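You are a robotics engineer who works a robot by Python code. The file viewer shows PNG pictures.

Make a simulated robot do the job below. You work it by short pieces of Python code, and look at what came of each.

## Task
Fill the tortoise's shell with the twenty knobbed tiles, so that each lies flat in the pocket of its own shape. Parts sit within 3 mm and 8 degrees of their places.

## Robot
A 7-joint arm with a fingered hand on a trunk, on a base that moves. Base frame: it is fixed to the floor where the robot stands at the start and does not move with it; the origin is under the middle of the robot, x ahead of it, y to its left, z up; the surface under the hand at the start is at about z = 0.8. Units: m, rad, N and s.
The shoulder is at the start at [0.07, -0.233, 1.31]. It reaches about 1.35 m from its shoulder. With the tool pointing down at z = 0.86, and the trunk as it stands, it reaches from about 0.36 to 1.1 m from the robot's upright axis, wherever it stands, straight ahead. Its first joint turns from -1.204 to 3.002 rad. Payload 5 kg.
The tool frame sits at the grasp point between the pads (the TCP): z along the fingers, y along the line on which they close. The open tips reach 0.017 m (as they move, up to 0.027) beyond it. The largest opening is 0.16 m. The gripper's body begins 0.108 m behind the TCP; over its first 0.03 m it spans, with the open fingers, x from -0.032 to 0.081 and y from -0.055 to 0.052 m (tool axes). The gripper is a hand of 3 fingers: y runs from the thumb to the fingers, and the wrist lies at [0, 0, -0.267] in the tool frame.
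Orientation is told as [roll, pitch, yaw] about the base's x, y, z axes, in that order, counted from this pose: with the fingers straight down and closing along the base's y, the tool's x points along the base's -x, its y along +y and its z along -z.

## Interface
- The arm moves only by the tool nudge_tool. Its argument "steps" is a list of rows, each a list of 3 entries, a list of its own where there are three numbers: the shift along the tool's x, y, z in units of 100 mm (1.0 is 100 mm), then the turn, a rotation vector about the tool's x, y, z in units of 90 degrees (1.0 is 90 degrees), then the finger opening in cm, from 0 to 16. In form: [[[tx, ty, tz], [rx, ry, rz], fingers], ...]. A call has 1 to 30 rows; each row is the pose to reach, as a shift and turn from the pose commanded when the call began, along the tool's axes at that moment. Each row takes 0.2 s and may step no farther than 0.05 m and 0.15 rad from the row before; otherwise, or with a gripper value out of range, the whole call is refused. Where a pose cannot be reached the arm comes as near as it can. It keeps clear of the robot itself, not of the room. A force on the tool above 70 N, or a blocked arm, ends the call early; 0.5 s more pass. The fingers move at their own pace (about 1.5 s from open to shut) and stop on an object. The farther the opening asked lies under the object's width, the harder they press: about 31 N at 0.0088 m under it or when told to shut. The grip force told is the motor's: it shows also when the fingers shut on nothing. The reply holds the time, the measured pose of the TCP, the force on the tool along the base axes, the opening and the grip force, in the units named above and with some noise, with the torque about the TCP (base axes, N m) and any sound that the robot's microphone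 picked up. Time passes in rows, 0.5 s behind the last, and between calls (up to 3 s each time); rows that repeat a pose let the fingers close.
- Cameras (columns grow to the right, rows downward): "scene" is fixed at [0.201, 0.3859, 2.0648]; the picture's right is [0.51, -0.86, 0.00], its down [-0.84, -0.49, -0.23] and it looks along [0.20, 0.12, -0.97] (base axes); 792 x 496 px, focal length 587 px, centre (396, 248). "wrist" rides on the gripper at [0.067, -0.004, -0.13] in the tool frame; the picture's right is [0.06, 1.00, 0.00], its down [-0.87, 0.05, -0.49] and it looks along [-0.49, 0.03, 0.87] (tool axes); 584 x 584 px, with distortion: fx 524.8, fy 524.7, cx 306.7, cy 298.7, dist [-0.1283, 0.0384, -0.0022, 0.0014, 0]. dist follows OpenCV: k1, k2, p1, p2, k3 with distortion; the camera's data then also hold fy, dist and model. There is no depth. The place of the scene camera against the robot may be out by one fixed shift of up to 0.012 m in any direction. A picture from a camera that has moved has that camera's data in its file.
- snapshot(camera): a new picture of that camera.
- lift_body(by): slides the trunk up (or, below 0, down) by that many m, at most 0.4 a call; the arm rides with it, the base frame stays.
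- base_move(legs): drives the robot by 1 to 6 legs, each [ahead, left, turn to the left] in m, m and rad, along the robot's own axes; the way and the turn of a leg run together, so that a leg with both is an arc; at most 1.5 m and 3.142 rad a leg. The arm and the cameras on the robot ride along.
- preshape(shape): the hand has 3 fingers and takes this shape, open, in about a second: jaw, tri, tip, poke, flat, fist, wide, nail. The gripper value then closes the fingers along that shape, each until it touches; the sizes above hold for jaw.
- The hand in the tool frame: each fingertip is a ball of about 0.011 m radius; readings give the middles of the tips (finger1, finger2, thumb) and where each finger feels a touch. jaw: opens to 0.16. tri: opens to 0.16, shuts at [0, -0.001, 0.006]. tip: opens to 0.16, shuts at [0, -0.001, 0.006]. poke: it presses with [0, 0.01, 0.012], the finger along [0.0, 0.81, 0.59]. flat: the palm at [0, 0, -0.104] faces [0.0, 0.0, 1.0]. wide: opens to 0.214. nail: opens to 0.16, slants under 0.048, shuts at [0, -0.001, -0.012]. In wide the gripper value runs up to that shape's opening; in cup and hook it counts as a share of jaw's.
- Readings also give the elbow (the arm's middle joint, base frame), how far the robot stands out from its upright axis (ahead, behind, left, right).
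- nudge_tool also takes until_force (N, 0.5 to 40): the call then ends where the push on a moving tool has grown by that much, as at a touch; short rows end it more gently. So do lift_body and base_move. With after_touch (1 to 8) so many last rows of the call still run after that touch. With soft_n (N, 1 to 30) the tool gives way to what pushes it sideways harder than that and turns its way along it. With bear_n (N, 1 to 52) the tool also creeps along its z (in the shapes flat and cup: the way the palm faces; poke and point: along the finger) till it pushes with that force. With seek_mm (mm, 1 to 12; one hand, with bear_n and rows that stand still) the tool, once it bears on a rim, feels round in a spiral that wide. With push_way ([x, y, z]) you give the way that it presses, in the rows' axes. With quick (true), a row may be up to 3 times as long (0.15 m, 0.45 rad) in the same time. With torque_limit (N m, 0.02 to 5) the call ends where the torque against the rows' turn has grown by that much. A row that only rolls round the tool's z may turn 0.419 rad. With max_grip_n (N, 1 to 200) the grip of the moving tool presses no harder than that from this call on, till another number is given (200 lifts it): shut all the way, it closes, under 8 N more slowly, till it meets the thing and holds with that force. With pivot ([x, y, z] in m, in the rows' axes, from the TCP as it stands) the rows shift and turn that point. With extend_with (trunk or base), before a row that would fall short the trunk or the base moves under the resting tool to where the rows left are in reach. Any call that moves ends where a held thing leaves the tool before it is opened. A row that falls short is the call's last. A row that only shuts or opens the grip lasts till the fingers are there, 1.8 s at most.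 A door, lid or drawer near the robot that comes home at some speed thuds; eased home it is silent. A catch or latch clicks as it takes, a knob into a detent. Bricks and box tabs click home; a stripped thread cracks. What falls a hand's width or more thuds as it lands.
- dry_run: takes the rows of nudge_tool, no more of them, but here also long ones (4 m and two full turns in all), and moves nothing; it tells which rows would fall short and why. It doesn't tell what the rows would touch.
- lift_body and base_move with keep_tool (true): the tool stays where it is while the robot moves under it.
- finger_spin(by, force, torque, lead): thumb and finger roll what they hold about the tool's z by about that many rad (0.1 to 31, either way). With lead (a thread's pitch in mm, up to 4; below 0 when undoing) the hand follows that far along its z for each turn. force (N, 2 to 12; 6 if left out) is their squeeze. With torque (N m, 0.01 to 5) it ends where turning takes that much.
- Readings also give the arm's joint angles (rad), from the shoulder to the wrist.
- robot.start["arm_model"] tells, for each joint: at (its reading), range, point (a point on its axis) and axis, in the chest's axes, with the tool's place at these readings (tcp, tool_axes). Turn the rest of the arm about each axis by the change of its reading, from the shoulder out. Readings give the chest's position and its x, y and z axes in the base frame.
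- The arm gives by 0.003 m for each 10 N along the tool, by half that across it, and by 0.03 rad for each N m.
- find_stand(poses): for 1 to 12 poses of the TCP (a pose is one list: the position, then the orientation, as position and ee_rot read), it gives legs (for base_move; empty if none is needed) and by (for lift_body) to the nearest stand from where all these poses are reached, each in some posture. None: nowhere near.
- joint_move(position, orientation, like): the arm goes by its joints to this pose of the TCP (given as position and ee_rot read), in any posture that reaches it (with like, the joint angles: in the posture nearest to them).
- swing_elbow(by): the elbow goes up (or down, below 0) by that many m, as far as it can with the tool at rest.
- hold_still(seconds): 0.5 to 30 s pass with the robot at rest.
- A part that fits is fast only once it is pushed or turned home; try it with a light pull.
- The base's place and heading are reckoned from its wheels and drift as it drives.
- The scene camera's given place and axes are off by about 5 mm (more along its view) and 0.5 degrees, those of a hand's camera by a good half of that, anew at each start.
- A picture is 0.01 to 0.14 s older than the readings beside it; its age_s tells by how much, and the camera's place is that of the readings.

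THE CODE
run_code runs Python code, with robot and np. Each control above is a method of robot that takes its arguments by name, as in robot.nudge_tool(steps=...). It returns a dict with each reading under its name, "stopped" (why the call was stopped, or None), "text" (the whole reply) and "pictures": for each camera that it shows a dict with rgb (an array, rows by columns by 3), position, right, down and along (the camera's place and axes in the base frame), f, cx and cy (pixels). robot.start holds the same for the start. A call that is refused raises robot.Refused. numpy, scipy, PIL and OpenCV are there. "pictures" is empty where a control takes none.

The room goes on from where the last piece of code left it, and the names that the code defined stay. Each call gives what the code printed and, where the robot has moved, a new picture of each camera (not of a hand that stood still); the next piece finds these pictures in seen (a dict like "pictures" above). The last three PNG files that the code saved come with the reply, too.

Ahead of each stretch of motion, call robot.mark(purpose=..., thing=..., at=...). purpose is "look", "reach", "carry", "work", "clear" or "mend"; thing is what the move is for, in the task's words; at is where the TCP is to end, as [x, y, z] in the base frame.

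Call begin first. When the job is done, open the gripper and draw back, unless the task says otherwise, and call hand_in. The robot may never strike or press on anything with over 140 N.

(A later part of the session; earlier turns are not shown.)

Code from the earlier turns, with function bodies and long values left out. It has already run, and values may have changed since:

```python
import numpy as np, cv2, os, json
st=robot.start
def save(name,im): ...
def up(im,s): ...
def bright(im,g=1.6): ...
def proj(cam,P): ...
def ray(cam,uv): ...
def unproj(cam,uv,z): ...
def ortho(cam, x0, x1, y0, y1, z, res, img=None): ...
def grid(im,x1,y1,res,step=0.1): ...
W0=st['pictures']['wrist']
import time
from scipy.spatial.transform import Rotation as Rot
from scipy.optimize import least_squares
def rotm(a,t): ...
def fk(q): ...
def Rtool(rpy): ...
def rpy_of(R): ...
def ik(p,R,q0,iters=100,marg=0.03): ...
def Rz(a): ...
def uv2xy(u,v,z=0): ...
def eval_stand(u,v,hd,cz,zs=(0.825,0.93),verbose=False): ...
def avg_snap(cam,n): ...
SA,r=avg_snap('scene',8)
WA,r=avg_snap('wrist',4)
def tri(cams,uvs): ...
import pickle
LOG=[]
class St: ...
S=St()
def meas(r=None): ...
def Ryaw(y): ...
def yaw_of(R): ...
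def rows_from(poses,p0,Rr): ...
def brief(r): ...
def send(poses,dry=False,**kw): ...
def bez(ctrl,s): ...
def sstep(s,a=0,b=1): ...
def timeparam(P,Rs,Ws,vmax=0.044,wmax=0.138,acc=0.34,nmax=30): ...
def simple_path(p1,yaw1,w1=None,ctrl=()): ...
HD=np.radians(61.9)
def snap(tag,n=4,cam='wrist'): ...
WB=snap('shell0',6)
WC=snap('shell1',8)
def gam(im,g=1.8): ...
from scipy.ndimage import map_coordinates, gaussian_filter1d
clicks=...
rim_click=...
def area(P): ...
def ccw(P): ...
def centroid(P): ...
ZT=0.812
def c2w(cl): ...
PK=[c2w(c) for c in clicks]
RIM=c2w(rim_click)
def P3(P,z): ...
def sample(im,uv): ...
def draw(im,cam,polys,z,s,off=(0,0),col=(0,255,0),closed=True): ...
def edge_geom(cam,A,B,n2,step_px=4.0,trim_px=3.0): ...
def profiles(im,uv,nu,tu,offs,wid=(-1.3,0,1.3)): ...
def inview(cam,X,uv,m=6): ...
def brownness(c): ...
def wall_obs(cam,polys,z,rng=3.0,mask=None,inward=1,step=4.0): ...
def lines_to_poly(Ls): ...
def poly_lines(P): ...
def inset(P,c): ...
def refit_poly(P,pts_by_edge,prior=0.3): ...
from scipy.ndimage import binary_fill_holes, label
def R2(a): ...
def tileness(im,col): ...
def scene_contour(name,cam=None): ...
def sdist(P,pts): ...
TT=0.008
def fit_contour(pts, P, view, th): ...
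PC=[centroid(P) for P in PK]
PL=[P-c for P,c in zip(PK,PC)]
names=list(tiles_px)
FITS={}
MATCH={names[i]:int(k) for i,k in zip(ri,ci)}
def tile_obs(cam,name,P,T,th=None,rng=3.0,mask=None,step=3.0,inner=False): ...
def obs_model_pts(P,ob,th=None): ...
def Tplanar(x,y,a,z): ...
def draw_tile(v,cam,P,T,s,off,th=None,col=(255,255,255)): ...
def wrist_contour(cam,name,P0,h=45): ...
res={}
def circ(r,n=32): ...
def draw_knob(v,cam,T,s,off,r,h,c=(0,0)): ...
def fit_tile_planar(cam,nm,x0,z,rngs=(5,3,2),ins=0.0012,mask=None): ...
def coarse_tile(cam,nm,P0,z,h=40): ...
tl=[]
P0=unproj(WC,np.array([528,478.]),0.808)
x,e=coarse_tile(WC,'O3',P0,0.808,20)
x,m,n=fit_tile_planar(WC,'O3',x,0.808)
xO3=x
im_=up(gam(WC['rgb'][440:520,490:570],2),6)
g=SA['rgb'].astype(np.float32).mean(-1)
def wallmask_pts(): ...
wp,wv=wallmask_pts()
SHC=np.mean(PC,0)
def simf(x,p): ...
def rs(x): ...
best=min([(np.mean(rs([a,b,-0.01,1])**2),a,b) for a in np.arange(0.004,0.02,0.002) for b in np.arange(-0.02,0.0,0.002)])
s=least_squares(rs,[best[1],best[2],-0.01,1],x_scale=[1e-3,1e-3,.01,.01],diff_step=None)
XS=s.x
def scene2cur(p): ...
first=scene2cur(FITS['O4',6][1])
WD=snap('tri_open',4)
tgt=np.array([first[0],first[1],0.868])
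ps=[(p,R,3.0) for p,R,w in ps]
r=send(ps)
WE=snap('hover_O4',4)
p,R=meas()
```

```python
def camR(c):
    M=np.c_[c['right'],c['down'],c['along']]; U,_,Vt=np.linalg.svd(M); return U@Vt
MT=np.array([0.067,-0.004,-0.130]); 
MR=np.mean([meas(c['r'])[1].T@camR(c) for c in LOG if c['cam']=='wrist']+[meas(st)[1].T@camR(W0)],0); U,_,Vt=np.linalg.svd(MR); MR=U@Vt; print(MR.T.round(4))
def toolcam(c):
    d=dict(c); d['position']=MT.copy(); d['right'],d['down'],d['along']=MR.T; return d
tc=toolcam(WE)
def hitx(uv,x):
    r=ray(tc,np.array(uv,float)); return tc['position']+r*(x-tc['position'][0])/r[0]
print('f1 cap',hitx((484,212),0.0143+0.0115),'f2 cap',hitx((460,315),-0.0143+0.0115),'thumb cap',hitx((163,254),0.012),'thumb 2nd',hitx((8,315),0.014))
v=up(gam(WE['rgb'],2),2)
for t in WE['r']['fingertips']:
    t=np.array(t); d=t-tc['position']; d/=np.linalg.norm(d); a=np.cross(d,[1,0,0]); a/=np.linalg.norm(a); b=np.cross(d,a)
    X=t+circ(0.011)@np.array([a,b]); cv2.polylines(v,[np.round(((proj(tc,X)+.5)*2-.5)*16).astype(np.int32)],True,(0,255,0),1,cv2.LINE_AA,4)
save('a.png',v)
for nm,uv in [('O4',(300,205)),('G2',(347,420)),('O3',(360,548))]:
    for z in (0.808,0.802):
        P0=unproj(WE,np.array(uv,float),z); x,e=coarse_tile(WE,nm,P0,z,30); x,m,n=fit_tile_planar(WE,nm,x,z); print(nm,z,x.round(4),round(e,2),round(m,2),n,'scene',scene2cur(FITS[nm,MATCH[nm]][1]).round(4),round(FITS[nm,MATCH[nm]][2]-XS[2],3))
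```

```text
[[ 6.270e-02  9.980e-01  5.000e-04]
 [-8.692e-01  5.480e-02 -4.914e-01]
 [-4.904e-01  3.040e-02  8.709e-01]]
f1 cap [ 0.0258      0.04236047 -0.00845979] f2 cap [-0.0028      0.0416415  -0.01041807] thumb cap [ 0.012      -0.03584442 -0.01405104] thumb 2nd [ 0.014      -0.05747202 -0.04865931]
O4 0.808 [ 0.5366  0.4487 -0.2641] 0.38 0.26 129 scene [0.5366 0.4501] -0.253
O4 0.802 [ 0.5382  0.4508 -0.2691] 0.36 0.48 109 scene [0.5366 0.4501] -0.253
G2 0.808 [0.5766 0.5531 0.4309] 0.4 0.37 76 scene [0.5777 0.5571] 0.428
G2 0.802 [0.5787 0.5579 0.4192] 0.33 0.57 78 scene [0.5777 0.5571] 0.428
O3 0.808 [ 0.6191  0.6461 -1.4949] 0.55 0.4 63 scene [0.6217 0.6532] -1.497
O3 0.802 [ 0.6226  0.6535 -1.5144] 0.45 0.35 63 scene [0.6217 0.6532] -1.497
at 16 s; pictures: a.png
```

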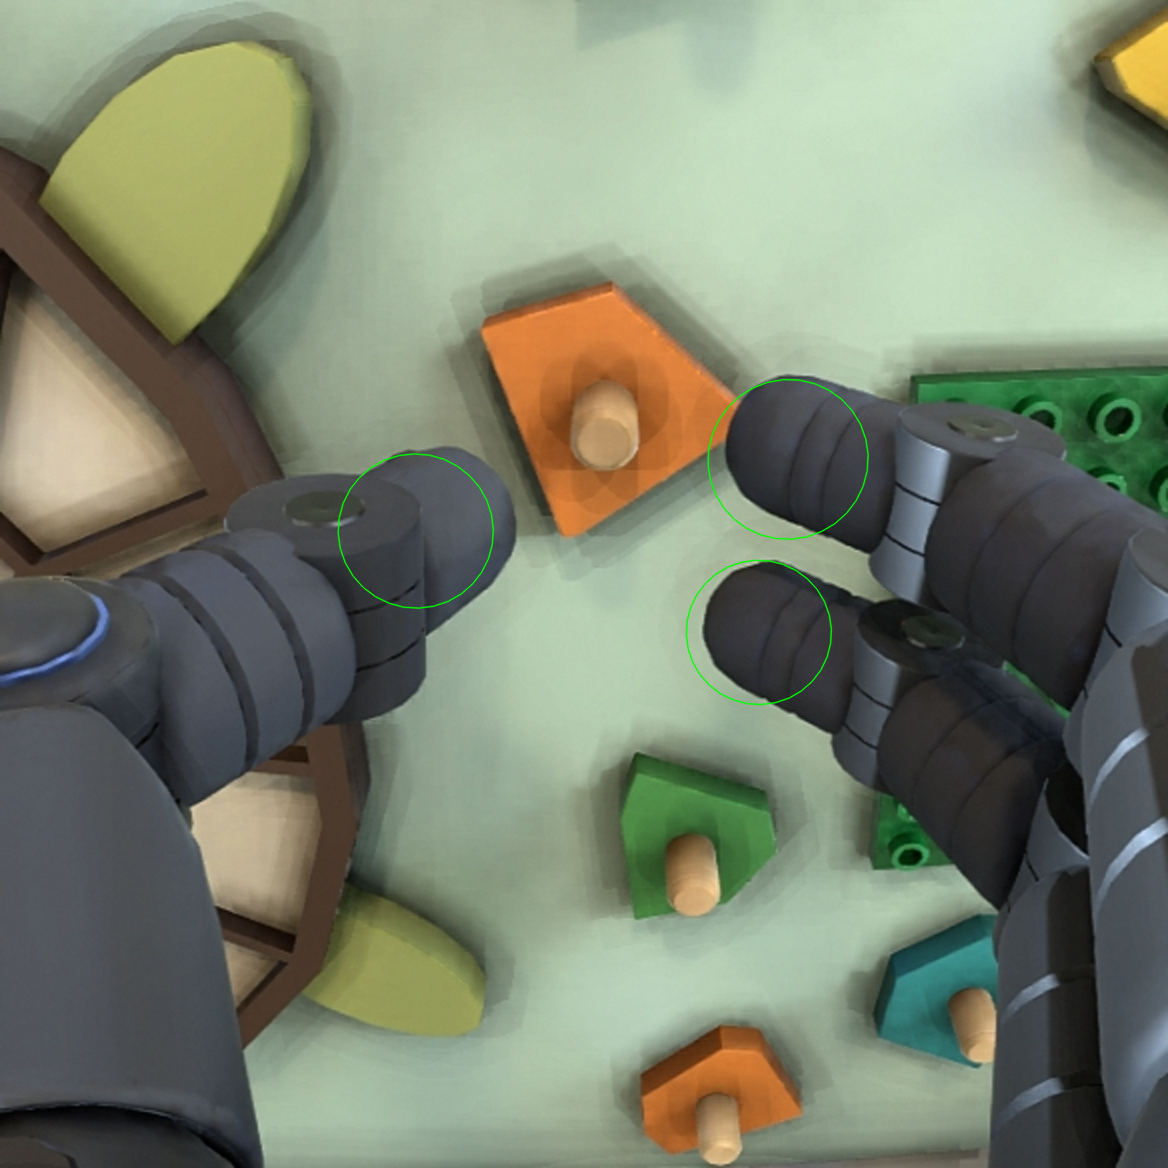

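```python
CAL=dict(dt=np.zeros(3),dr=np.zeros(3))
def hand_pose(c):
    R=camR(c)@MR.T; return c['position']-R@MT,R
def mkcam(c,p,R,dt=None,dr=None):
    dt=CAL['dt'] if dt is None else dt; dr=CAL['dr'] if dr is None else dr
    d=dict(c); d['position']=p+R@(MT+dt); M=R@Rot.from_rotvec(dr).as_matrix()@MR; d['right'],d['down'],d['along']=M.T; return d
def calcam(c): return mkcam(c,*hand_pose(c))
def fingermask(c,dil=4):
    im=cv2.GaussianBlur(c['rgb'].astype(np.float32),(0,0),1.5); R,G,B=im[...,0],im[...,1],im[...,2]
    m=((B>=G-0.5)&(B>=R+1)&(R>0.55*B)&(B<135)).astype(np.uint8); m=cv2.morphologyEx(m,cv2.MORPH_OPEN,np.ones((7,7),np.uint8))
    return cv2.dilate(m,cv2.getStructuringElement(cv2.MORPH_ELLIPSE,(2*dil+1,2*dil+1)))>0
def ball_ring(cam,t,r,ang):
    d=t-cam['position']; L=np.linalg.norm(d); d/=L; a=np.array([0,1.,0])-d*d[1]; a/=np.linalg.norm(a); b=np.cross(d,a)
    rr=r/np.sqrt(1-(r/L)**2); return t+rr*(np.cos(ang)[:,None]*a+np.sin(ang)[:,None]*b)
def ball_obs(c,spec,dt,rng=6):
    tc=mkcam(c,np.zeros(3),np.eye(3),dt); out=[]; im=c['rgb'].astype(np.float32); offs=np.arange(-rng,rng+.01,.25)
    for i,(a0,a1) in spec.items():
        t=np.array(c['r']['fingertips'][i]); ang=np.radians(np.arange(a0,a1,4.)); uv=proj(tc,ball_ring(tc,t,0.011,ang)); nu=uv-proj(tc,t); nu/=np.linalg.norm(nu,axis=1)[:,None]
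        ok=(uv.min(1)>8)&(uv.max(1)<576); pr=profiles(im,uv,nu,np.c_[-nu[:,1],nu[:,0]],offs); G=gaussian_filter1d(pr.mean(-1),2,axis=1,order=1); j=G.argmax(1)
        for k in np.where(ok&(j>0)&(j<len(offs)-1)&(G.max(1)>1.2))[0]: out.append((*t,*(uv[k]+nu[k]*offs[j[k]]),i))
    return np.array(out)
dt0=np.array([0,-0.0027,0])
BE=ball_obs(WE,{0:(110,270),1:(110,270),2:(-90,10)},dt0); BD=ball_obs(WD,{0:(140,260),1:(150,260),2:(-90,10)},dt0,9)
def ball_res(c,B,dt,dr,rb):
    tc=mkcam(c,np.zeros(3),np.eye(3),dt,dr); r=ray(tc,B[:,3:5]); r/=np.linalg.norm(r,axis=1)[:,None]
    return (np.linalg.norm(np.cross(B[:,:3]-tc['position'],r),axis=1)-np.where(B[:,5]==2,rb[1],rb[0]))*1000
def rs(x): return np.r_[ball_res(WE,BE,x[:3],x[3:6],x[6:]),ball_res(WD,BD,x[:3],x[3:6],x[6:]),x[:3]/0.003,x[3:6]/0.004,(x[6:]-.011)/.001]
s=least_squares(rs,np.r_[dt0,0,0,0,.011,.011],loss='soft_l1',f_scale=.3,x_scale=1e-3); print(s.x.round(4),np.median(abs(s.fun)),len(BE),len(BD))
vs=[]
for c,B in ((WE,BE),(WD,BD)):
    v=gam(c['rgb'],2); m=fingermask(c); v[m,0]=np.clip(v[m,0].astype(int)+40,0,255); tc=mkcam(c,np.zeros(3),np.eye(3),s.x[:3],s.x[3:6])
    for t in c['r']['fingertips']: cv2.polylines(v,[np.round(proj(tc,ball_ring(tc,np.array(t),.011,np.linspace(0,6.28,40)))*16).astype(np.int32)],True,(0,255,0),1,cv2.LINE_AA,4)
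    for b in B: cv2.circle(v,tuple(np.round(b[3:5]).astype(int)),1,(255,255,0),-1)
    vs.append(v)
save('a.png',np.hstack(vs)); XB=s.x
```

```text
[ 0.0004 -0.0031 -0.0041  0.0003  0.0012 -0.0047  0.0109  0.0112] 0.18435236337974342 92 42
at 16 s; pictures: a.png
```

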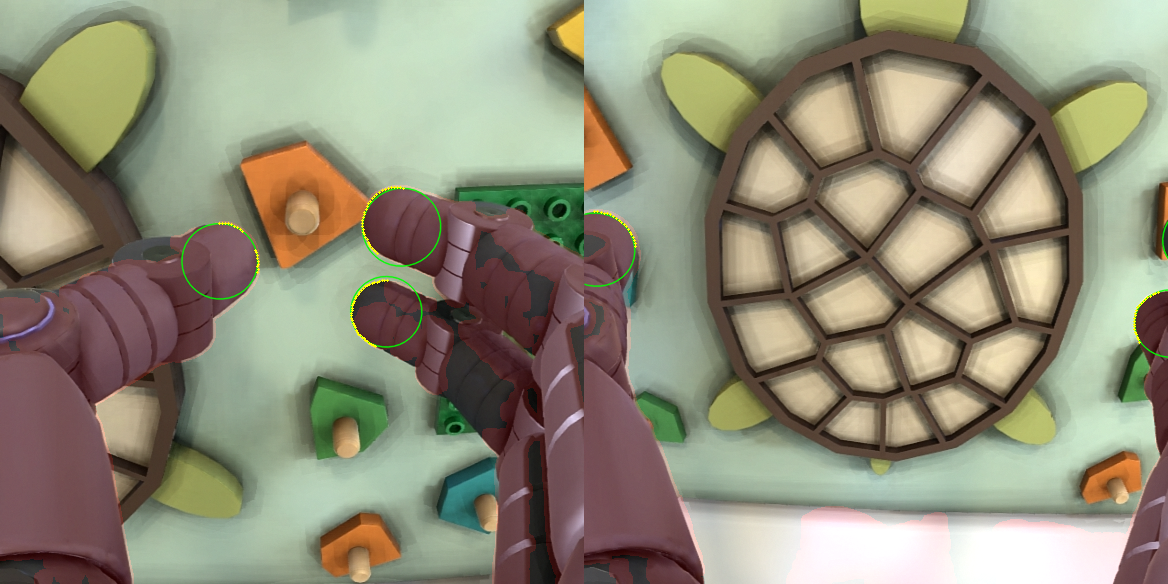

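```python
from scipy.sparse import lil_matrix
CAL['dt'],CAL['dr']=XB[:3].copy(),XB[3:6].copy()
def fingermask(c,dil=4):
    im=cv2.GaussianBlur(c['rgb'].astype(np.float32),(0,0),1.5); R,G,B=im[...,0],im[...,1],im[...,2]; s=R+G+B
    m=((B>=G-1.5)&(B>=R-1-0.012*s)&(R>0.6*B)&(B<150)).astype(np.uint8); m=cv2.morphologyEx(m,cv2.MORPH_OPEN,np.ones((7,7),np.uint8)); m=cv2.morphologyEx(m,cv2.MORPH_CLOSE,np.ones((9,9),np.uint8))
    lb,n=label(m); keep=np.unique(np.r_[lb[250:,0:3].ravel(),lb[250:,-3:].ravel()]); m=np.isin(lb,keep[keep>0]).astype(np.uint8)
    return cv2.dilate(m,cv2.getStructuringElement(cv2.MORPH_ELLIPSE,(2*dil+1,2*dil+1)))>0
WA['r']={k:v for k,v in st.items() if k!='pictures'}; WA['tag']='start'; WA['cam']='wrist'
ZT0=ZT; ZT=0.820; ZTAB=0.798; INS=0.0008
cc=calcam(WC); PK=[unproj(cc,proj(WC,P3(P,ZT0)),ZT)[:,:2] for P in PK]; RIM=unproj(cc,proj(WC,P3(RIM,ZT0)),ZT)[:,:2]
PC=[centroid(P) for P in PK]; PL=[P-c for P,c in zip(PK,PC)]
ODO=np.array([-0.0085,0.023,0.026])  # start frame -> present, about the shell centre
def view_pose(c,odo=None,d=None):
    p,R=hand_pose(c)
    if c.get('startframe'):
        odo=ODO if odo is None else odo; Q=Rz(odo[2]); o=np.r_[SHC,0]; p=Q@(p-o)+o+np.r_[odo[:2],0]; R=Q@R
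    if d is not None: p=p+d[:3]; R=Rot.from_rotvec(d[3:]).as_matrix()@R
    return p,R
WA['startframe']=WB['startframe']=True
def wall_level(c):
    im=cv2.GaussianBlur(c['rgb'].astype(np.float32),(0,0),1.5); m=brownness(im)&(im.mean(-1)>20)&(im.mean(-1)<75)&(im[...,0]-im[...,2]>0.12*im.sum(-1)*0.9)
    h,b=np.histogram(im.mean(-1)[m],bins=np.arange(20,76,1.)); return b[gaussian_filter1d(h.astype(float),2).argmax()]+.5
def wall_pts(polys,ob,z):
    k=ob[:,0].astype(int); e=ob[:,1].astype(int); n=np.array([len(P) for P in polys]); off=np.r_[0,np.cumsum(n)]; V=np.concatenate(polys)
    a=V[off[k]+e]; b=V[off[k]+(e+1)%n[k]]; return P3(a+(b-a)*ob[:,2:3],z)
def align_shell(c,which=range(20),rngs=(8,4,2),d0=None,sig=(0.004,0.004,0.0005,0.002,0.002,0.01),mask=None,step=5.0):
    """correct the hand pose of this view so that the shell model fits"""
    mask=fingermask(c) if mask is None else mask; d=np.zeros(6) if d0 is None else d0.copy(); sig=np.array(sig)
    for rg in rngs:
        cam=mkcam(c,*view_pose(c,d=d)); ob=wall_obs(cam,{k:PK[k] for k in which},ZT,rg,mask,step=step); M=wall_pts(PK,ob,ZT)
        def rs(d): return np.r_[((proj(mkcam(c,*view_pose(c,d=d)),M)-ob[:,3:5])*ob[:,5:7]).sum(1)*ob[:,7],d/sig*0.5]
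        s=least_squares(rs,d,loss='cauchy',f_scale=max(0.5,rg/4),x_scale=sig); d=s.x
    return d,ob,np.median(abs(s.fun[:-6]))
for c in (WA,WB,WC,WE): c['wl']=wall_level(c); print(c['tag'],c['wl'])
vs=[]
for c in (WA,WB,WC,WE):
    d,ob,m=align_shell(c,rngs=(12,8,4,2)); c['d']=d; print(c['tag'],(d*1000).round(1),len(ob),m)
    cam=mkcam(c,*view_pose(c,d=d)); v=gam(c['rgb'],1.8); draw(v,cam,PK,ZT,1); vs.append(v)
save('a.png',np.vstack([np.hstack(vs[:2]),np.hstack(vs[2:])]))
```

```text
start 69.5
shell0 37.5
shell1 37.5
hover_O4 29.5
start [ -1.3  -1.8  17.4  -0.2   0.2 -21.5] 71 0.28537803933789396
shell0 [-1.9 -3.6  0.3  0.4 -2.4  4.1] 969 0.07319847677707723
shell1 [-0.   0.  -0.  -0.2 -0.1  0. ] 955 0.05368959533517417
hover_O4 [ 1.3 -1.8 -0.7  1.4 -0.  -1.9] 101 0.11792938876499877
at 16 s; pictures: a.png
```

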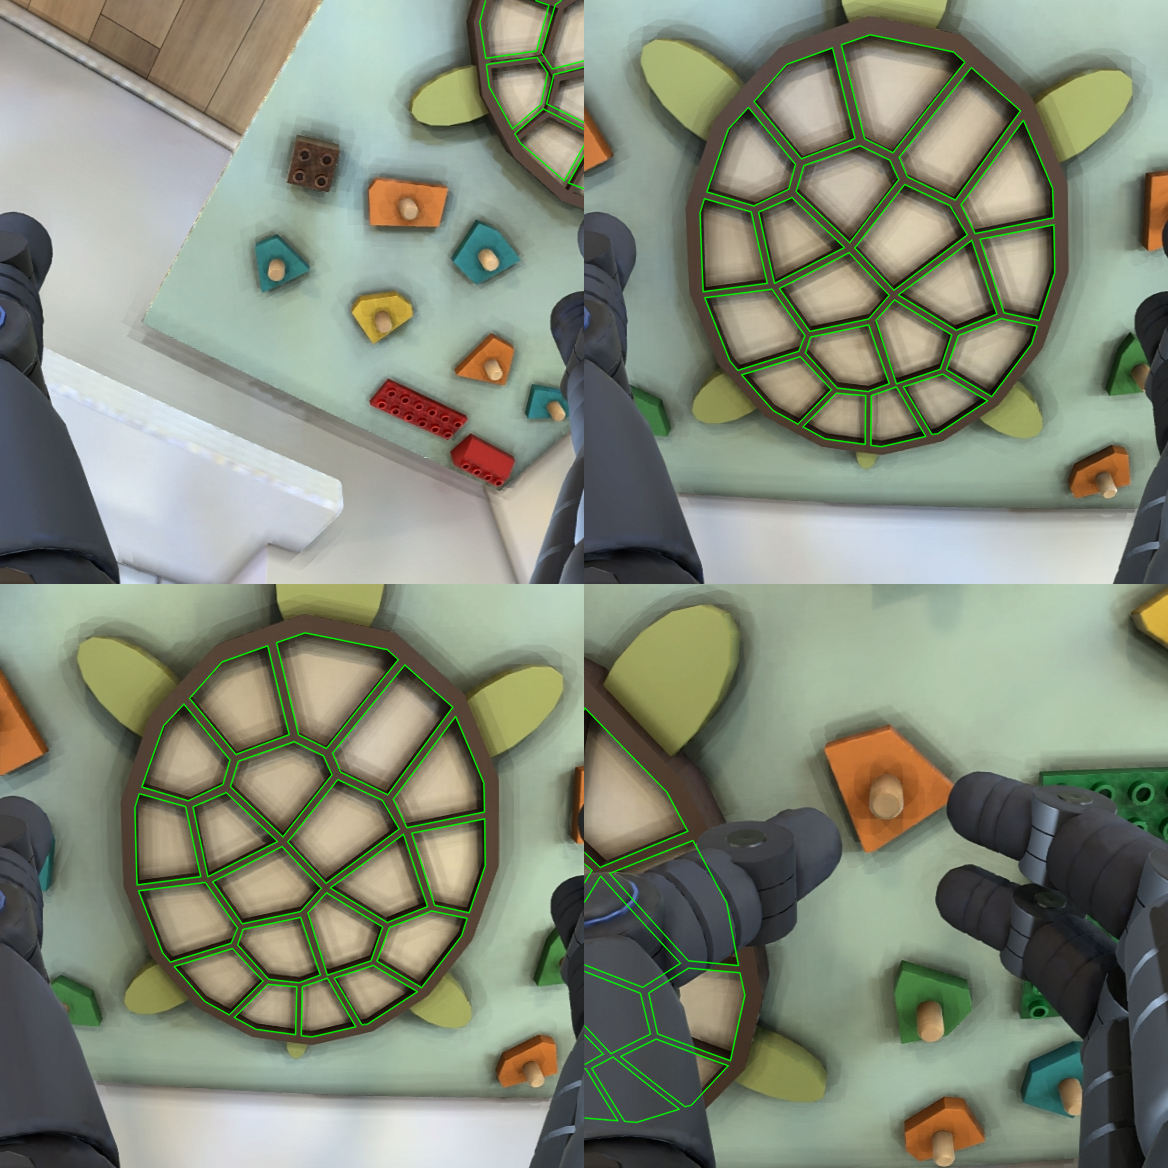

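```python
print(WA['rgb'][95:105,484:490].mean((0,1))); WA['wl']=float(WA['rgb'][95:105,484:490].mean())
ODO=ODO+np.array([-0.0019,-0.0036,0.004])
for c in (WA,WB):
    d,ob,m=align_shell(c,rngs=(8,4,2)); c['d']=d; print(c['tag'],(d*1000).round(1),len(ob),m)
TP={}  # tile poses on the table, present frame
for nm in names:
    f=FITS[nm,MATCH[nm]]; TP[nm]=np.r_[scene2cur(f[1]),f[2]-XS[2]]
def collect(c,tiles,shell=True,rng=2.0,coarse=True,which=range(20)):
    cam=mkcam(c,*view_pose(c,d=c.get('d'))); m=fingermask(c); c['wob']=wall_obs(cam,{k:PK[k] for k in which},ZT,rng,m,step=6) if shell else np.zeros((0,8)); c['tob']={}
    for nm in tiles:
        x=TP[nm]
        if coarse: x,e=coarse_tile(cam,nm,TP[nm],ZTAB+TT,22)
        x,e,n=fit_tile_planar(cam,nm,x,ZTAB+TT,ins=INS,mask=m); print(c['tag'],nm,x.round(4),round(e,2),n,TP[nm].round(4)); TP[nm]=x
        c['tob'][nm]=tile_obs(cam,nm,TPOLY(nm),Tplanar(*x,ZTAB+TT),rng=2,mask=m,step=4)
def TPOLY(nm,ins=None,pl=None):
    P=(PL if pl is None else pl)[MATCH[nm]]; ins=INS if ins is None else ins
    return lines_to_poly([(n,d-ins) for n,d in poly_lines(P)])
collect(WA,['O2','T2','T3','Y1','O1']); collect(WB,['O3']); collect(WC,['O3']); collect(WE,['O4','G2','O3'])
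BALLS=[(WE,BE),(WD,BD)]
def bundle(views,free_shell=True,verbose=True,sigv=(0.0004,0.0004,0.0004,0.0008,0.0008,0.0008)):
    global PK,PC,PL,ZT,ZTAB,INS,TT,ODO,RIM
    tn=sorted({nm for c in views for nm in c['tob']}); nv=[len(P) for P in PK]; V0=np.concatenate(PK); sigv=np.array(sigv)
    x0=np.r_[CAL['dt'],CAL['dr'],ZT,ZTAB,INS,TT,ODO,0,0,0,0,0,0,np.concatenate([TP[n] for n in tn]),np.zeros(6*len(views)),np.zeros(V0.size if free_shell else 0)]
    it=19; iv=it+3*len(tn); ip=iv+6*len(views)
    def unpack(x):
        A=np.eye(2)+x[15:19].reshape(2,2); V=(V0-SHC)@A.T+SHC+x[13:15]+(x[ip:].reshape(-1,2) if free_shell else 0)
        pk=np.split(V,np.cumsum(nv)[:-1]); return pk,A
    def blocks(x):
        pk,A=unpack(x); pl={MATCH[n]:pk[MATCH[n]]-centroid(pk[MATCH[n]]) for n in tn}; out=[]
        for j,c in enumerate(views):
            d=x[iv+6*j:iv+6*j+6]; cam=mkcam(c,*view_pose(c,x[10:13],d),x[:3],x[3:6]); ob=c['wob']
            if len(ob): out.append(((proj(cam,wall_pts(pk,ob,x[6]))-ob[:,3:5])*ob[:,5:7]).sum(1)*ob[:,7]/0.4)
            for nm,ob in c['tob'].items():
                i=tn.index(nm); T=Tplanar(*x[it+3*i:it+3*i+3],x[7]+x[9]); M=obs_model_pts(TPOLY(nm,x[8],pl),ob,x[9])
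                out.append(((proj(cam,M@T[0].T+T[1])-ob[:,3:5])*ob[:,5:7]).sum(1)/0.8)
        for c,B in BALLS: out.append(ball_res(c,B,x[:3],x[3:6],(0.0109,0.0112))/0.8)
        pri=np.r_[x[:3]/0.004,x[3:6]/0.004,(x[9]-0.008)/0.0005,(x[iv:ip].reshape(-1,6)/sigv).ravel(),x[ip:]/0.0005]
        return out,pri
    def rs(x):
        o,pri=blocks(x); o=np.concatenate(o); return np.r_[np.sign(o)*np.sqrt(np.log1p(o*o)),pri]
    x=x0.copy()
    for k in range(5):
        r0=rs(x); J=np.empty((len(r0),len(x)))
        for i in range(len(x)):
            xx=x.copy(); xx[i]+=1e-6; J[:,i]=(rs(xx)-r0)/1e-6
        H=J.T@J; dx=-np.linalg.solve(H+1e-2*np.eye(len(x)),J.T@r0); x+=dx
        if abs(dx).max()<2e-5: break
    sd=np.sqrt(np.diag(np.linalg.inv(H+1e-2*np.eye(len(x)))))
    if verbose:
        for nm_,sl in [('dt',slice(0,3)),('dr',slice(3,6)),('ZT ZTAB INS TT',slice(6,10)),('odo',slice(10,13)),('shell aff',slice(13,19))]: print(nm_,(x[sl]*1000).round(2),'+-',(sd[sl]*1000).round(2))
        for j,c in enumerate(views): print(c['tag'],(x[iv+6*j:iv+6*j+6]*1000).round(2))
        print([round(float(np.median(abs(o))),2) for o in blocks(x)[0]])
    CAL['dt'],CAL['dr']=x[:3].copy(),x[3:6].copy(); ZT,ZTAB,INS,TT=x[6:10]; ODO=x[10:13].copy(); PK,A=unpack(x); RIM=(RIM-SHC)@A.T+SHC+x[13:15]
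    PC=[centroid(P) for P in PK]; PL=[P-c for P,c in zip(PK,PC)]
    for i,n in enumerate(tn): TP[n]=x[it+3*i:it+3*i+3].copy()
    for j,c in enumerate(views): c['d']=x[iv+6*j:iv+6*j+6].copy()
t=time.time(); bundle([WA,WB,WC,WE]); print(time.time()-t)
```

```text
[47.55       38.55       32.61666667]
start [1.4 3.4 1.8 0.7 0.  0.3] 120 0.10802692092785242
shell0 [-0.3  0.1  0.3  0.4 -2.4  0.1] 969 0.07336326096875276
start O2 [ 0.84    0.267  -2.1002] 0.15 82 [ 0.8353  0.2684 -2.0838]
start T2 [0.8751 0.3389 2.3096] 0.3 67 [0.8713 0.3404 2.3109]
start T3 [ 0.9005  0.1721 -1.0844] 0.35 60 [ 0.8946  0.1745 -1.0966]
start Y1 [ 0.9401  0.2643 -1.2604] 0.16 53 [0.9346 0.2712 2.6545]
start O1 [0.9813 0.3729 1.0915] 0.37 56 [0.9775 0.3738 1.0928]
shell0 O3 [ 0.6233  0.649  -1.504 ] 0.17 52 [ 0.6217  0.6532 -1.4973]
shell1 O3 [ 0.6233  0.649  -1.5043] 0.13 52 [ 0.6233  0.649  -1.504 ]
hover_O4 O4 [ 0.541   0.4465 -0.2761] 1.01 123 [ 0.5366  0.4501 -0.253 ]
hover_O4 G2 [0.5815 0.5538 0.4205] 0.27 78 [0.5777 0.5571 0.4276]
hover_O4 O3 [ 0.6249  0.6493 -1.5135] 0.24 62 [ 0.6233  0.649  -1.5043]
dt [ 2.62 -3.55 -3.86] +- [0.42 0.44 0.47]
dr [-18.7   -5.57  28.56] +- [2.39 2.08 3.12]
ZT ZTAB INS TT [800.12 811.76  -2.39   7.52] +- [1.78 6.15 0.56 0.49]
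odo [-9.62 22.19 29.37] +- [0.57 0.57 1.24]
shell aff [  4.77  11.97  77.24  33.39 -38.42  86.6 ] +- [0.74 1.14 6.83 3.08 3.32 7.16]
start [ 0.68  0.52  0.26  0.63 -0.56 -0.56]
shell0 [-0.68 -0.52  0.85  0.39 -0.69 -0.12]
shell1 [ 0.29  1.32  0.23  0.51  0.46 -0.57]
hover_O4 [-0.25 -1.3  -1.33 -0.93  0.71 -0.32]
[20.82, 15648892339.19, 881.97, 1934.6, 5360.2, 1252589.14, 1.56, 2.54, 1.6, 1.44, 44.98, 539.79, 38180.54, 16.89, 0.65, 2.49]
22.472137212753296
at 16 s; pictures: none, as the robot has not moved
```

```python
CAL['dt'],CAL['dr']=XB[:3].copy(),XB[3:6].copy(); ZT=0.820; ZTAB=0.798; INS=0.0008; TT=0.008; ODO=np.array([-0.0104,0.0194,0.030])
for c in (WA,WB,WC,WE): c['d']=np.zeros(6)
cc=calcam(WC)
def c2w(cl): return ccw(unproj(cc,(np.array(cl,float)+0.5)/3-0.5+[100,20],ZT)[:,:2])
PK=[c2w(c) for c in clicks]; RIM=c2w(rim_click)
for it in range(3):
    ob=wall_obs(cc,dict(enumerate(PK)),ZT,2.0,step=2.5)
    for k in range(20):
        o=ob[ob[:,0]==k]; pe={int(e):(unproj(cc,o[o[:,1]==e][:,3:5],ZT)[:,:2],o[o[:,1]==e][:,7]) for e in np.unique(o[:,1])}
        PK[k],rr=refit_poly(PK[k],pe)
PC=[centroid(P) for P in PK]; PL=[P-c for P,c in zip(PK,PC)]
for nm in names:
    f=FITS[nm,MATCH[nm]]; TP[nm]=np.r_[scene2cur(f[1]),f[2]-XS[2]]
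for c in (WA,WB,WE):
    d,ob,m=align_shell(c,rngs=(8,4,2)); c['d']=d
collect(WA,['O2','T2','T3','Y1','O1']); collect(WB,['O3']); collect(WC,['O3']); 
def collect(c,tiles,shell=True,rng=2.0,coarse=True,which=range(20)):
    cam=mkcam(c,*view_pose(c,d=c.get('d'))); m=fingermask(c); c['wob']=wall_obs(cam,{k:PK[k] for k in which},ZT,rng,m,step=6) if shell else np.zeros((0,8)); c['tob']={}
    for nm in tiles:
        x=TP[nm]
        if coarse: x,e=coarse_tile(cam,nm,TP[nm],ZTAB+TT,22)
        x,e,n=fit_tile_planar(cam,nm,x,ZTAB+TT,rngs=(6,4,4),ins=INS,mask=m); print(c['tag'],nm,x.round(4),round(e,2),n,TP[nm].round(4)); TP[nm]=x
        c['tob'][nm]=tile_obs(cam,nm,TPOLY(nm),Tplanar(*x,ZTAB+TT),rng=4,mask=m,step=4)
collect(WE,['O4','G2','O3'])
def save_state(fn):
    pickle.dump(dict(CAL={k:v.copy() for k,v in CAL.items()},PK=PK,RIM=RIM,ZT=ZT,ZTAB=ZTAB,INS=INS,TT=TT,ODO=ODO,TP=TP),open(fn,'wb'))
def load_state(fn):
    global PC,PL
    globals().update(pickle.load(open(fn,'rb'))); PC=[centroid(P) for P in PK]; PL=[P-c for P,c in zip(PK,PC)]
save_state('s0.pkl')
def bundle(views,free_shell=False,verbose=True,sigv=(0.0004,0.0004,0.0004,0.0008,0.0008,0.0008),nit=6):
    global PK,PC,PL,ZT,ZTAB,INS,TT,ODO,RIM
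    tn=sorted({nm for c in views for nm in c['tob']}); nv=[len(P) for P in PK]; V0=np.concatenate(PK); sigv=np.array(sigv)
    x0=np.r_[CAL['dt'],CAL['dr'],ZT,ZTAB,INS,TT,ODO,0,0,0,0,0,0,0,0,np.array([TP[n] for n in tn]).ravel(),np.concatenate([c.get('d',np.zeros(6)) for c in views]),np.zeros(V0.size if free_shell else 0)]
    it=21; iv=it+3*len(tn); ip=iv+6*len(views)
    def warp(V,x):
        D=V-SHC; return (D@(np.eye(2)+x[15:19].reshape(2,2)).T)/(1+D@x[19:21]*5)[:,None]+SHC+x[13:15]
    def unpack(x): return np.split(warp(V0,x)+(x[ip:].reshape(-1,2) if free_shell else 0),np.cumsum(nv)[:-1])
    def blocks(x):
        pk=unpack(x); pl={MATCH[n]:pk[MATCH[n]]-centroid(pk[MATCH[n]]) for n in tn}; out=[]
        for j,c in enumerate(views):
            d=x[iv+6*j:iv+6*j+6]; cam=mkcam(c,*view_pose(c,x[10:13],d),x[:3],x[3:6]); ob=c['wob']
            if len(ob): out.append(((proj(cam,wall_pts(pk,ob,x[6]))-ob[:,3:5])*ob[:,5:7]).sum(1)*ob[:,7]/0.4)
            for nm,ob in c['tob'].items():
                i=tn.index(nm); T=Tplanar(*x[it+3*i:it+3*i+3],x[7]+x[9]); M=obs_model_pts(TPOLY(nm,x[8],pl),ob,x[9])
                out.append(((proj(cam,M@T[0].T+T[1])-ob[:,3:5])*ob[:,5:7]).sum(1)/0.8)
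        for c,B in BALLS: out.append(ball_res(c,B,x[:3],x[3:6],(0.0109,0.0112))/0.8)
        pri=np.r_[x[:3]/0.004,x[3:6]/0.004,(x[9]-0.008)/0.0005,(x[iv:ip].reshape(-1,6)/sigv).ravel(),x[ip:]/0.0005,(x[10:13]-x0[10:13])/0.01]
        return out,pri
    def rs(x):
        o,pri=blocks(x); o=np.concatenate(o); return np.r_[o,pri],len(o)
    x=x0.copy()
    for k in range(nit):
        r0,no=rs(x); J=np.empty((len(r0),len(x)))
        for i in range(len(x)):
            xx=x.copy(); xx[i]+=1e-6; J[:,i]=(rs(xx)[0]-r0)/1e-6
        dx=np.zeros(len(x))
        for kk in range(6):
            rr=r0+J@dx; w=np.ones(len(r0)); w[:no]=1/(1+(rr[:no]/(8 if k==0 and kk<3 else 1.5))**2)
            H=J.T@(J*w[:,None])+100*np.eye(len(x)); dx=-np.linalg.solve(H,J.T@(w*r0))
        x+=dx
        if abs(dx).max()<1e-4: break
    sd=np.sqrt(np.diag(np.linalg.inv(H))); med=[round(float(np.median(abs(o))),2) for o in blocks(x)[0]]
    if verbose:
        for nm_,sl in [('dt',slice(0,3)),('dr',slice(3,6)),('ZT ZTAB INS TT',slice(6,10)),('odo',slice(10,13)),('shell aff',slice(13,21))]: print(nm_,(x[sl]*1000).round(2),'+-',(sd[sl]*1000).round(2))
        for j,c in enumerate(views): print(c['tag'],(x[iv+6*j:iv+6*j+6]*1000).round(2))
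        print(k,med)
    if np.median(med)>1.5: print('NOT TAKEN'); return
    CAL['dt'],CAL['dr']=x[:3].copy(),x[3:6].copy(); ZT,ZTAB,INS,TT=x[6:10]; ODO=x[10:13].copy(); PK=unpack(x); RIM=warp(RIM,x)
    PC=[centroid(P) for P in PK]; PL=[P-c for P,c in zip(PK,PC)]
    for i,n in enumerate(tn): TP[n]=x[it+3*i:it+3*i+3].copy()
    for j,c in enumerate(views): c['d']=x[iv+6*j:iv+6*j+6].copy()
t=time.time(); bundle([WA,WB,WC,WE]); print(time.time()-t)
```

```text
start O2 [ 0.84    0.2669 -2.1004] 0.15 82 [ 0.8353  0.2684 -2.0838]
start T2 [0.8751 0.3388 2.3095] 0.3 67 [0.8713 0.3404 2.3109]
start T3 [ 0.9004  0.1721 -1.0845] 0.34 60 [ 0.8946  0.1745 -1.0966]
start Y1 [ 0.9401  0.2643 -1.2605] 0.16 53 [0.9346 0.2712 2.6545]
start O1 [0.9813 0.3729 1.0919] 0.35 56 [0.9775 0.3738 1.0928]
shell0 O3 [ 0.6233  0.649  -1.5041] 0.17 52 [ 0.6217  0.6532 -1.4973]
shell1 O3 [ 0.6233  0.649  -1.5045] 0.13 52 [ 0.6233  0.649  -1.5041]
hover_O4 O4 [ 0.5409  0.4464 -0.2747] 1.05 129 [ 0.5366  0.4501 -0.253 ]
hover_O4 G2 [0.5815 0.5538 0.4216] 0.31 78 [0.5777 0.5571 0.4276]
hover_O4 O3 [ 0.6249  0.6493 -1.5129] 0.24 63 [ 0.6233  0.649  -1.5045]
dt [ 0.84 -3.93 -4.05] +- [0.27 0.25 0.34]
dr [-6.18 -1.   -1.72] +- [1.12 1.06 1.62]
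ZT ZTAB INS TT [8.1833e+02 7.9900e+02 7.6000e-01 8.1300e+00] +- [0.72 0.82 0.06 0.19]
odo [-10.31  20.46  30.14] +- [0.52 0.5  1.01]
shell aff [ 0.12  1.3   5.58  3.94 -5.91  9.25  4.49 -3.78] +- [0.45 0.49 2.29 1.7  1.67 2.44 0.91 0.82]
start [ 0.18  0.84  0.33  0.85  0.12 -0.59]
shell0 [-0.18 -0.84  0.3   0.26 -0.85  0.12]
shell1 [ 0.14  0.06 -0.17 -0.08  0.68  0.05]
hover_O4 [-0.14 -0.07 -0.46  0.05  0.   -0.14]
1 [0.33, 0.38, 0.13, 0.09, 0.17, 0.11, 0.18, 0.09, 0.13, 0.14, 0.2, 0.26, 0.28, 0.13, 0.4, 0.39]
2.5064659118652344
at 16 s; pictures: none, as the robot has not moved
```

```python
save_state('s1.pkl')
def vcam(c): return mkcam(c,*view_pose(c,d=c.get('d')))
cam=vcam(WE); tl=[]
for nm in ('O4','G2','O3'):
    T=Tplanar(*TP[nm],ZTAB+TT); u,v=np.round(proj(cam,T[1]+[0,0,0.008])).astype(int); v=min(v,584-36)
    a=up(gam(WE['rgb'][v-36:v+36,u-30:u+30],2),8); b=a.copy()
    for z,r_ in ((0,0.006),(0.0145,0.006),(0.016,0.0048)):
        X=P3(circ(r_),z)@T[0].T+T[1]; uv=(proj(cam,X)-(u-30,v-36)+0.5)*8-0.5; cv2.polylines(b,[np.round(uv*16).astype(np.int32)],True,(0,255,255),1,cv2.LINE_AA,4)
    tl.append(np.vstack([a,b]))
save('a.png',np.hstack(tl))
T=Tplanar(*TP['O4'],ZTAB+TT); v=up(gam(WE['rgb'][125:285,225:385],1.6),6); draw_tile(v,cam,TPOLY('O4'),T,6,(225,125)); save('b.png',v)
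print(TP['O4'],hand_pose(WE)[0],rpy_of(hand_pose(WE)[1]),S.pc,rpy_of(S.Rc))
tc=mkcam(WE,np.zeros(3),np.eye(3)); print('f1 cap',hitx((484,212),0.0143+0.0115),'f2 cap',hitx((467,315),-0.0143+0.0115),'thumb cap',hitx((163,254),0.013),'thumb 2nd',hitx((8,315),0.014))
```

```text
[ 0.53909495  0.44792517 -0.26803453] [0.53561651 0.45085586 0.86716803] [-0.00158033  0.00639519  0.96218451] [0.53658253 0.45013992 0.868     ] [0.         0.         0.95818576]
f1 cap [ 0.0258      0.04016872 -0.01048911] f2 cap [-0.0028      0.04112955 -0.01326811] thumb cap [ 0.013      -0.03877808 -0.01865573] thumb 2nd [ 0.014      -0.06147277 -0.05141053]
at 16 s; pictures: a.png, b.png
```

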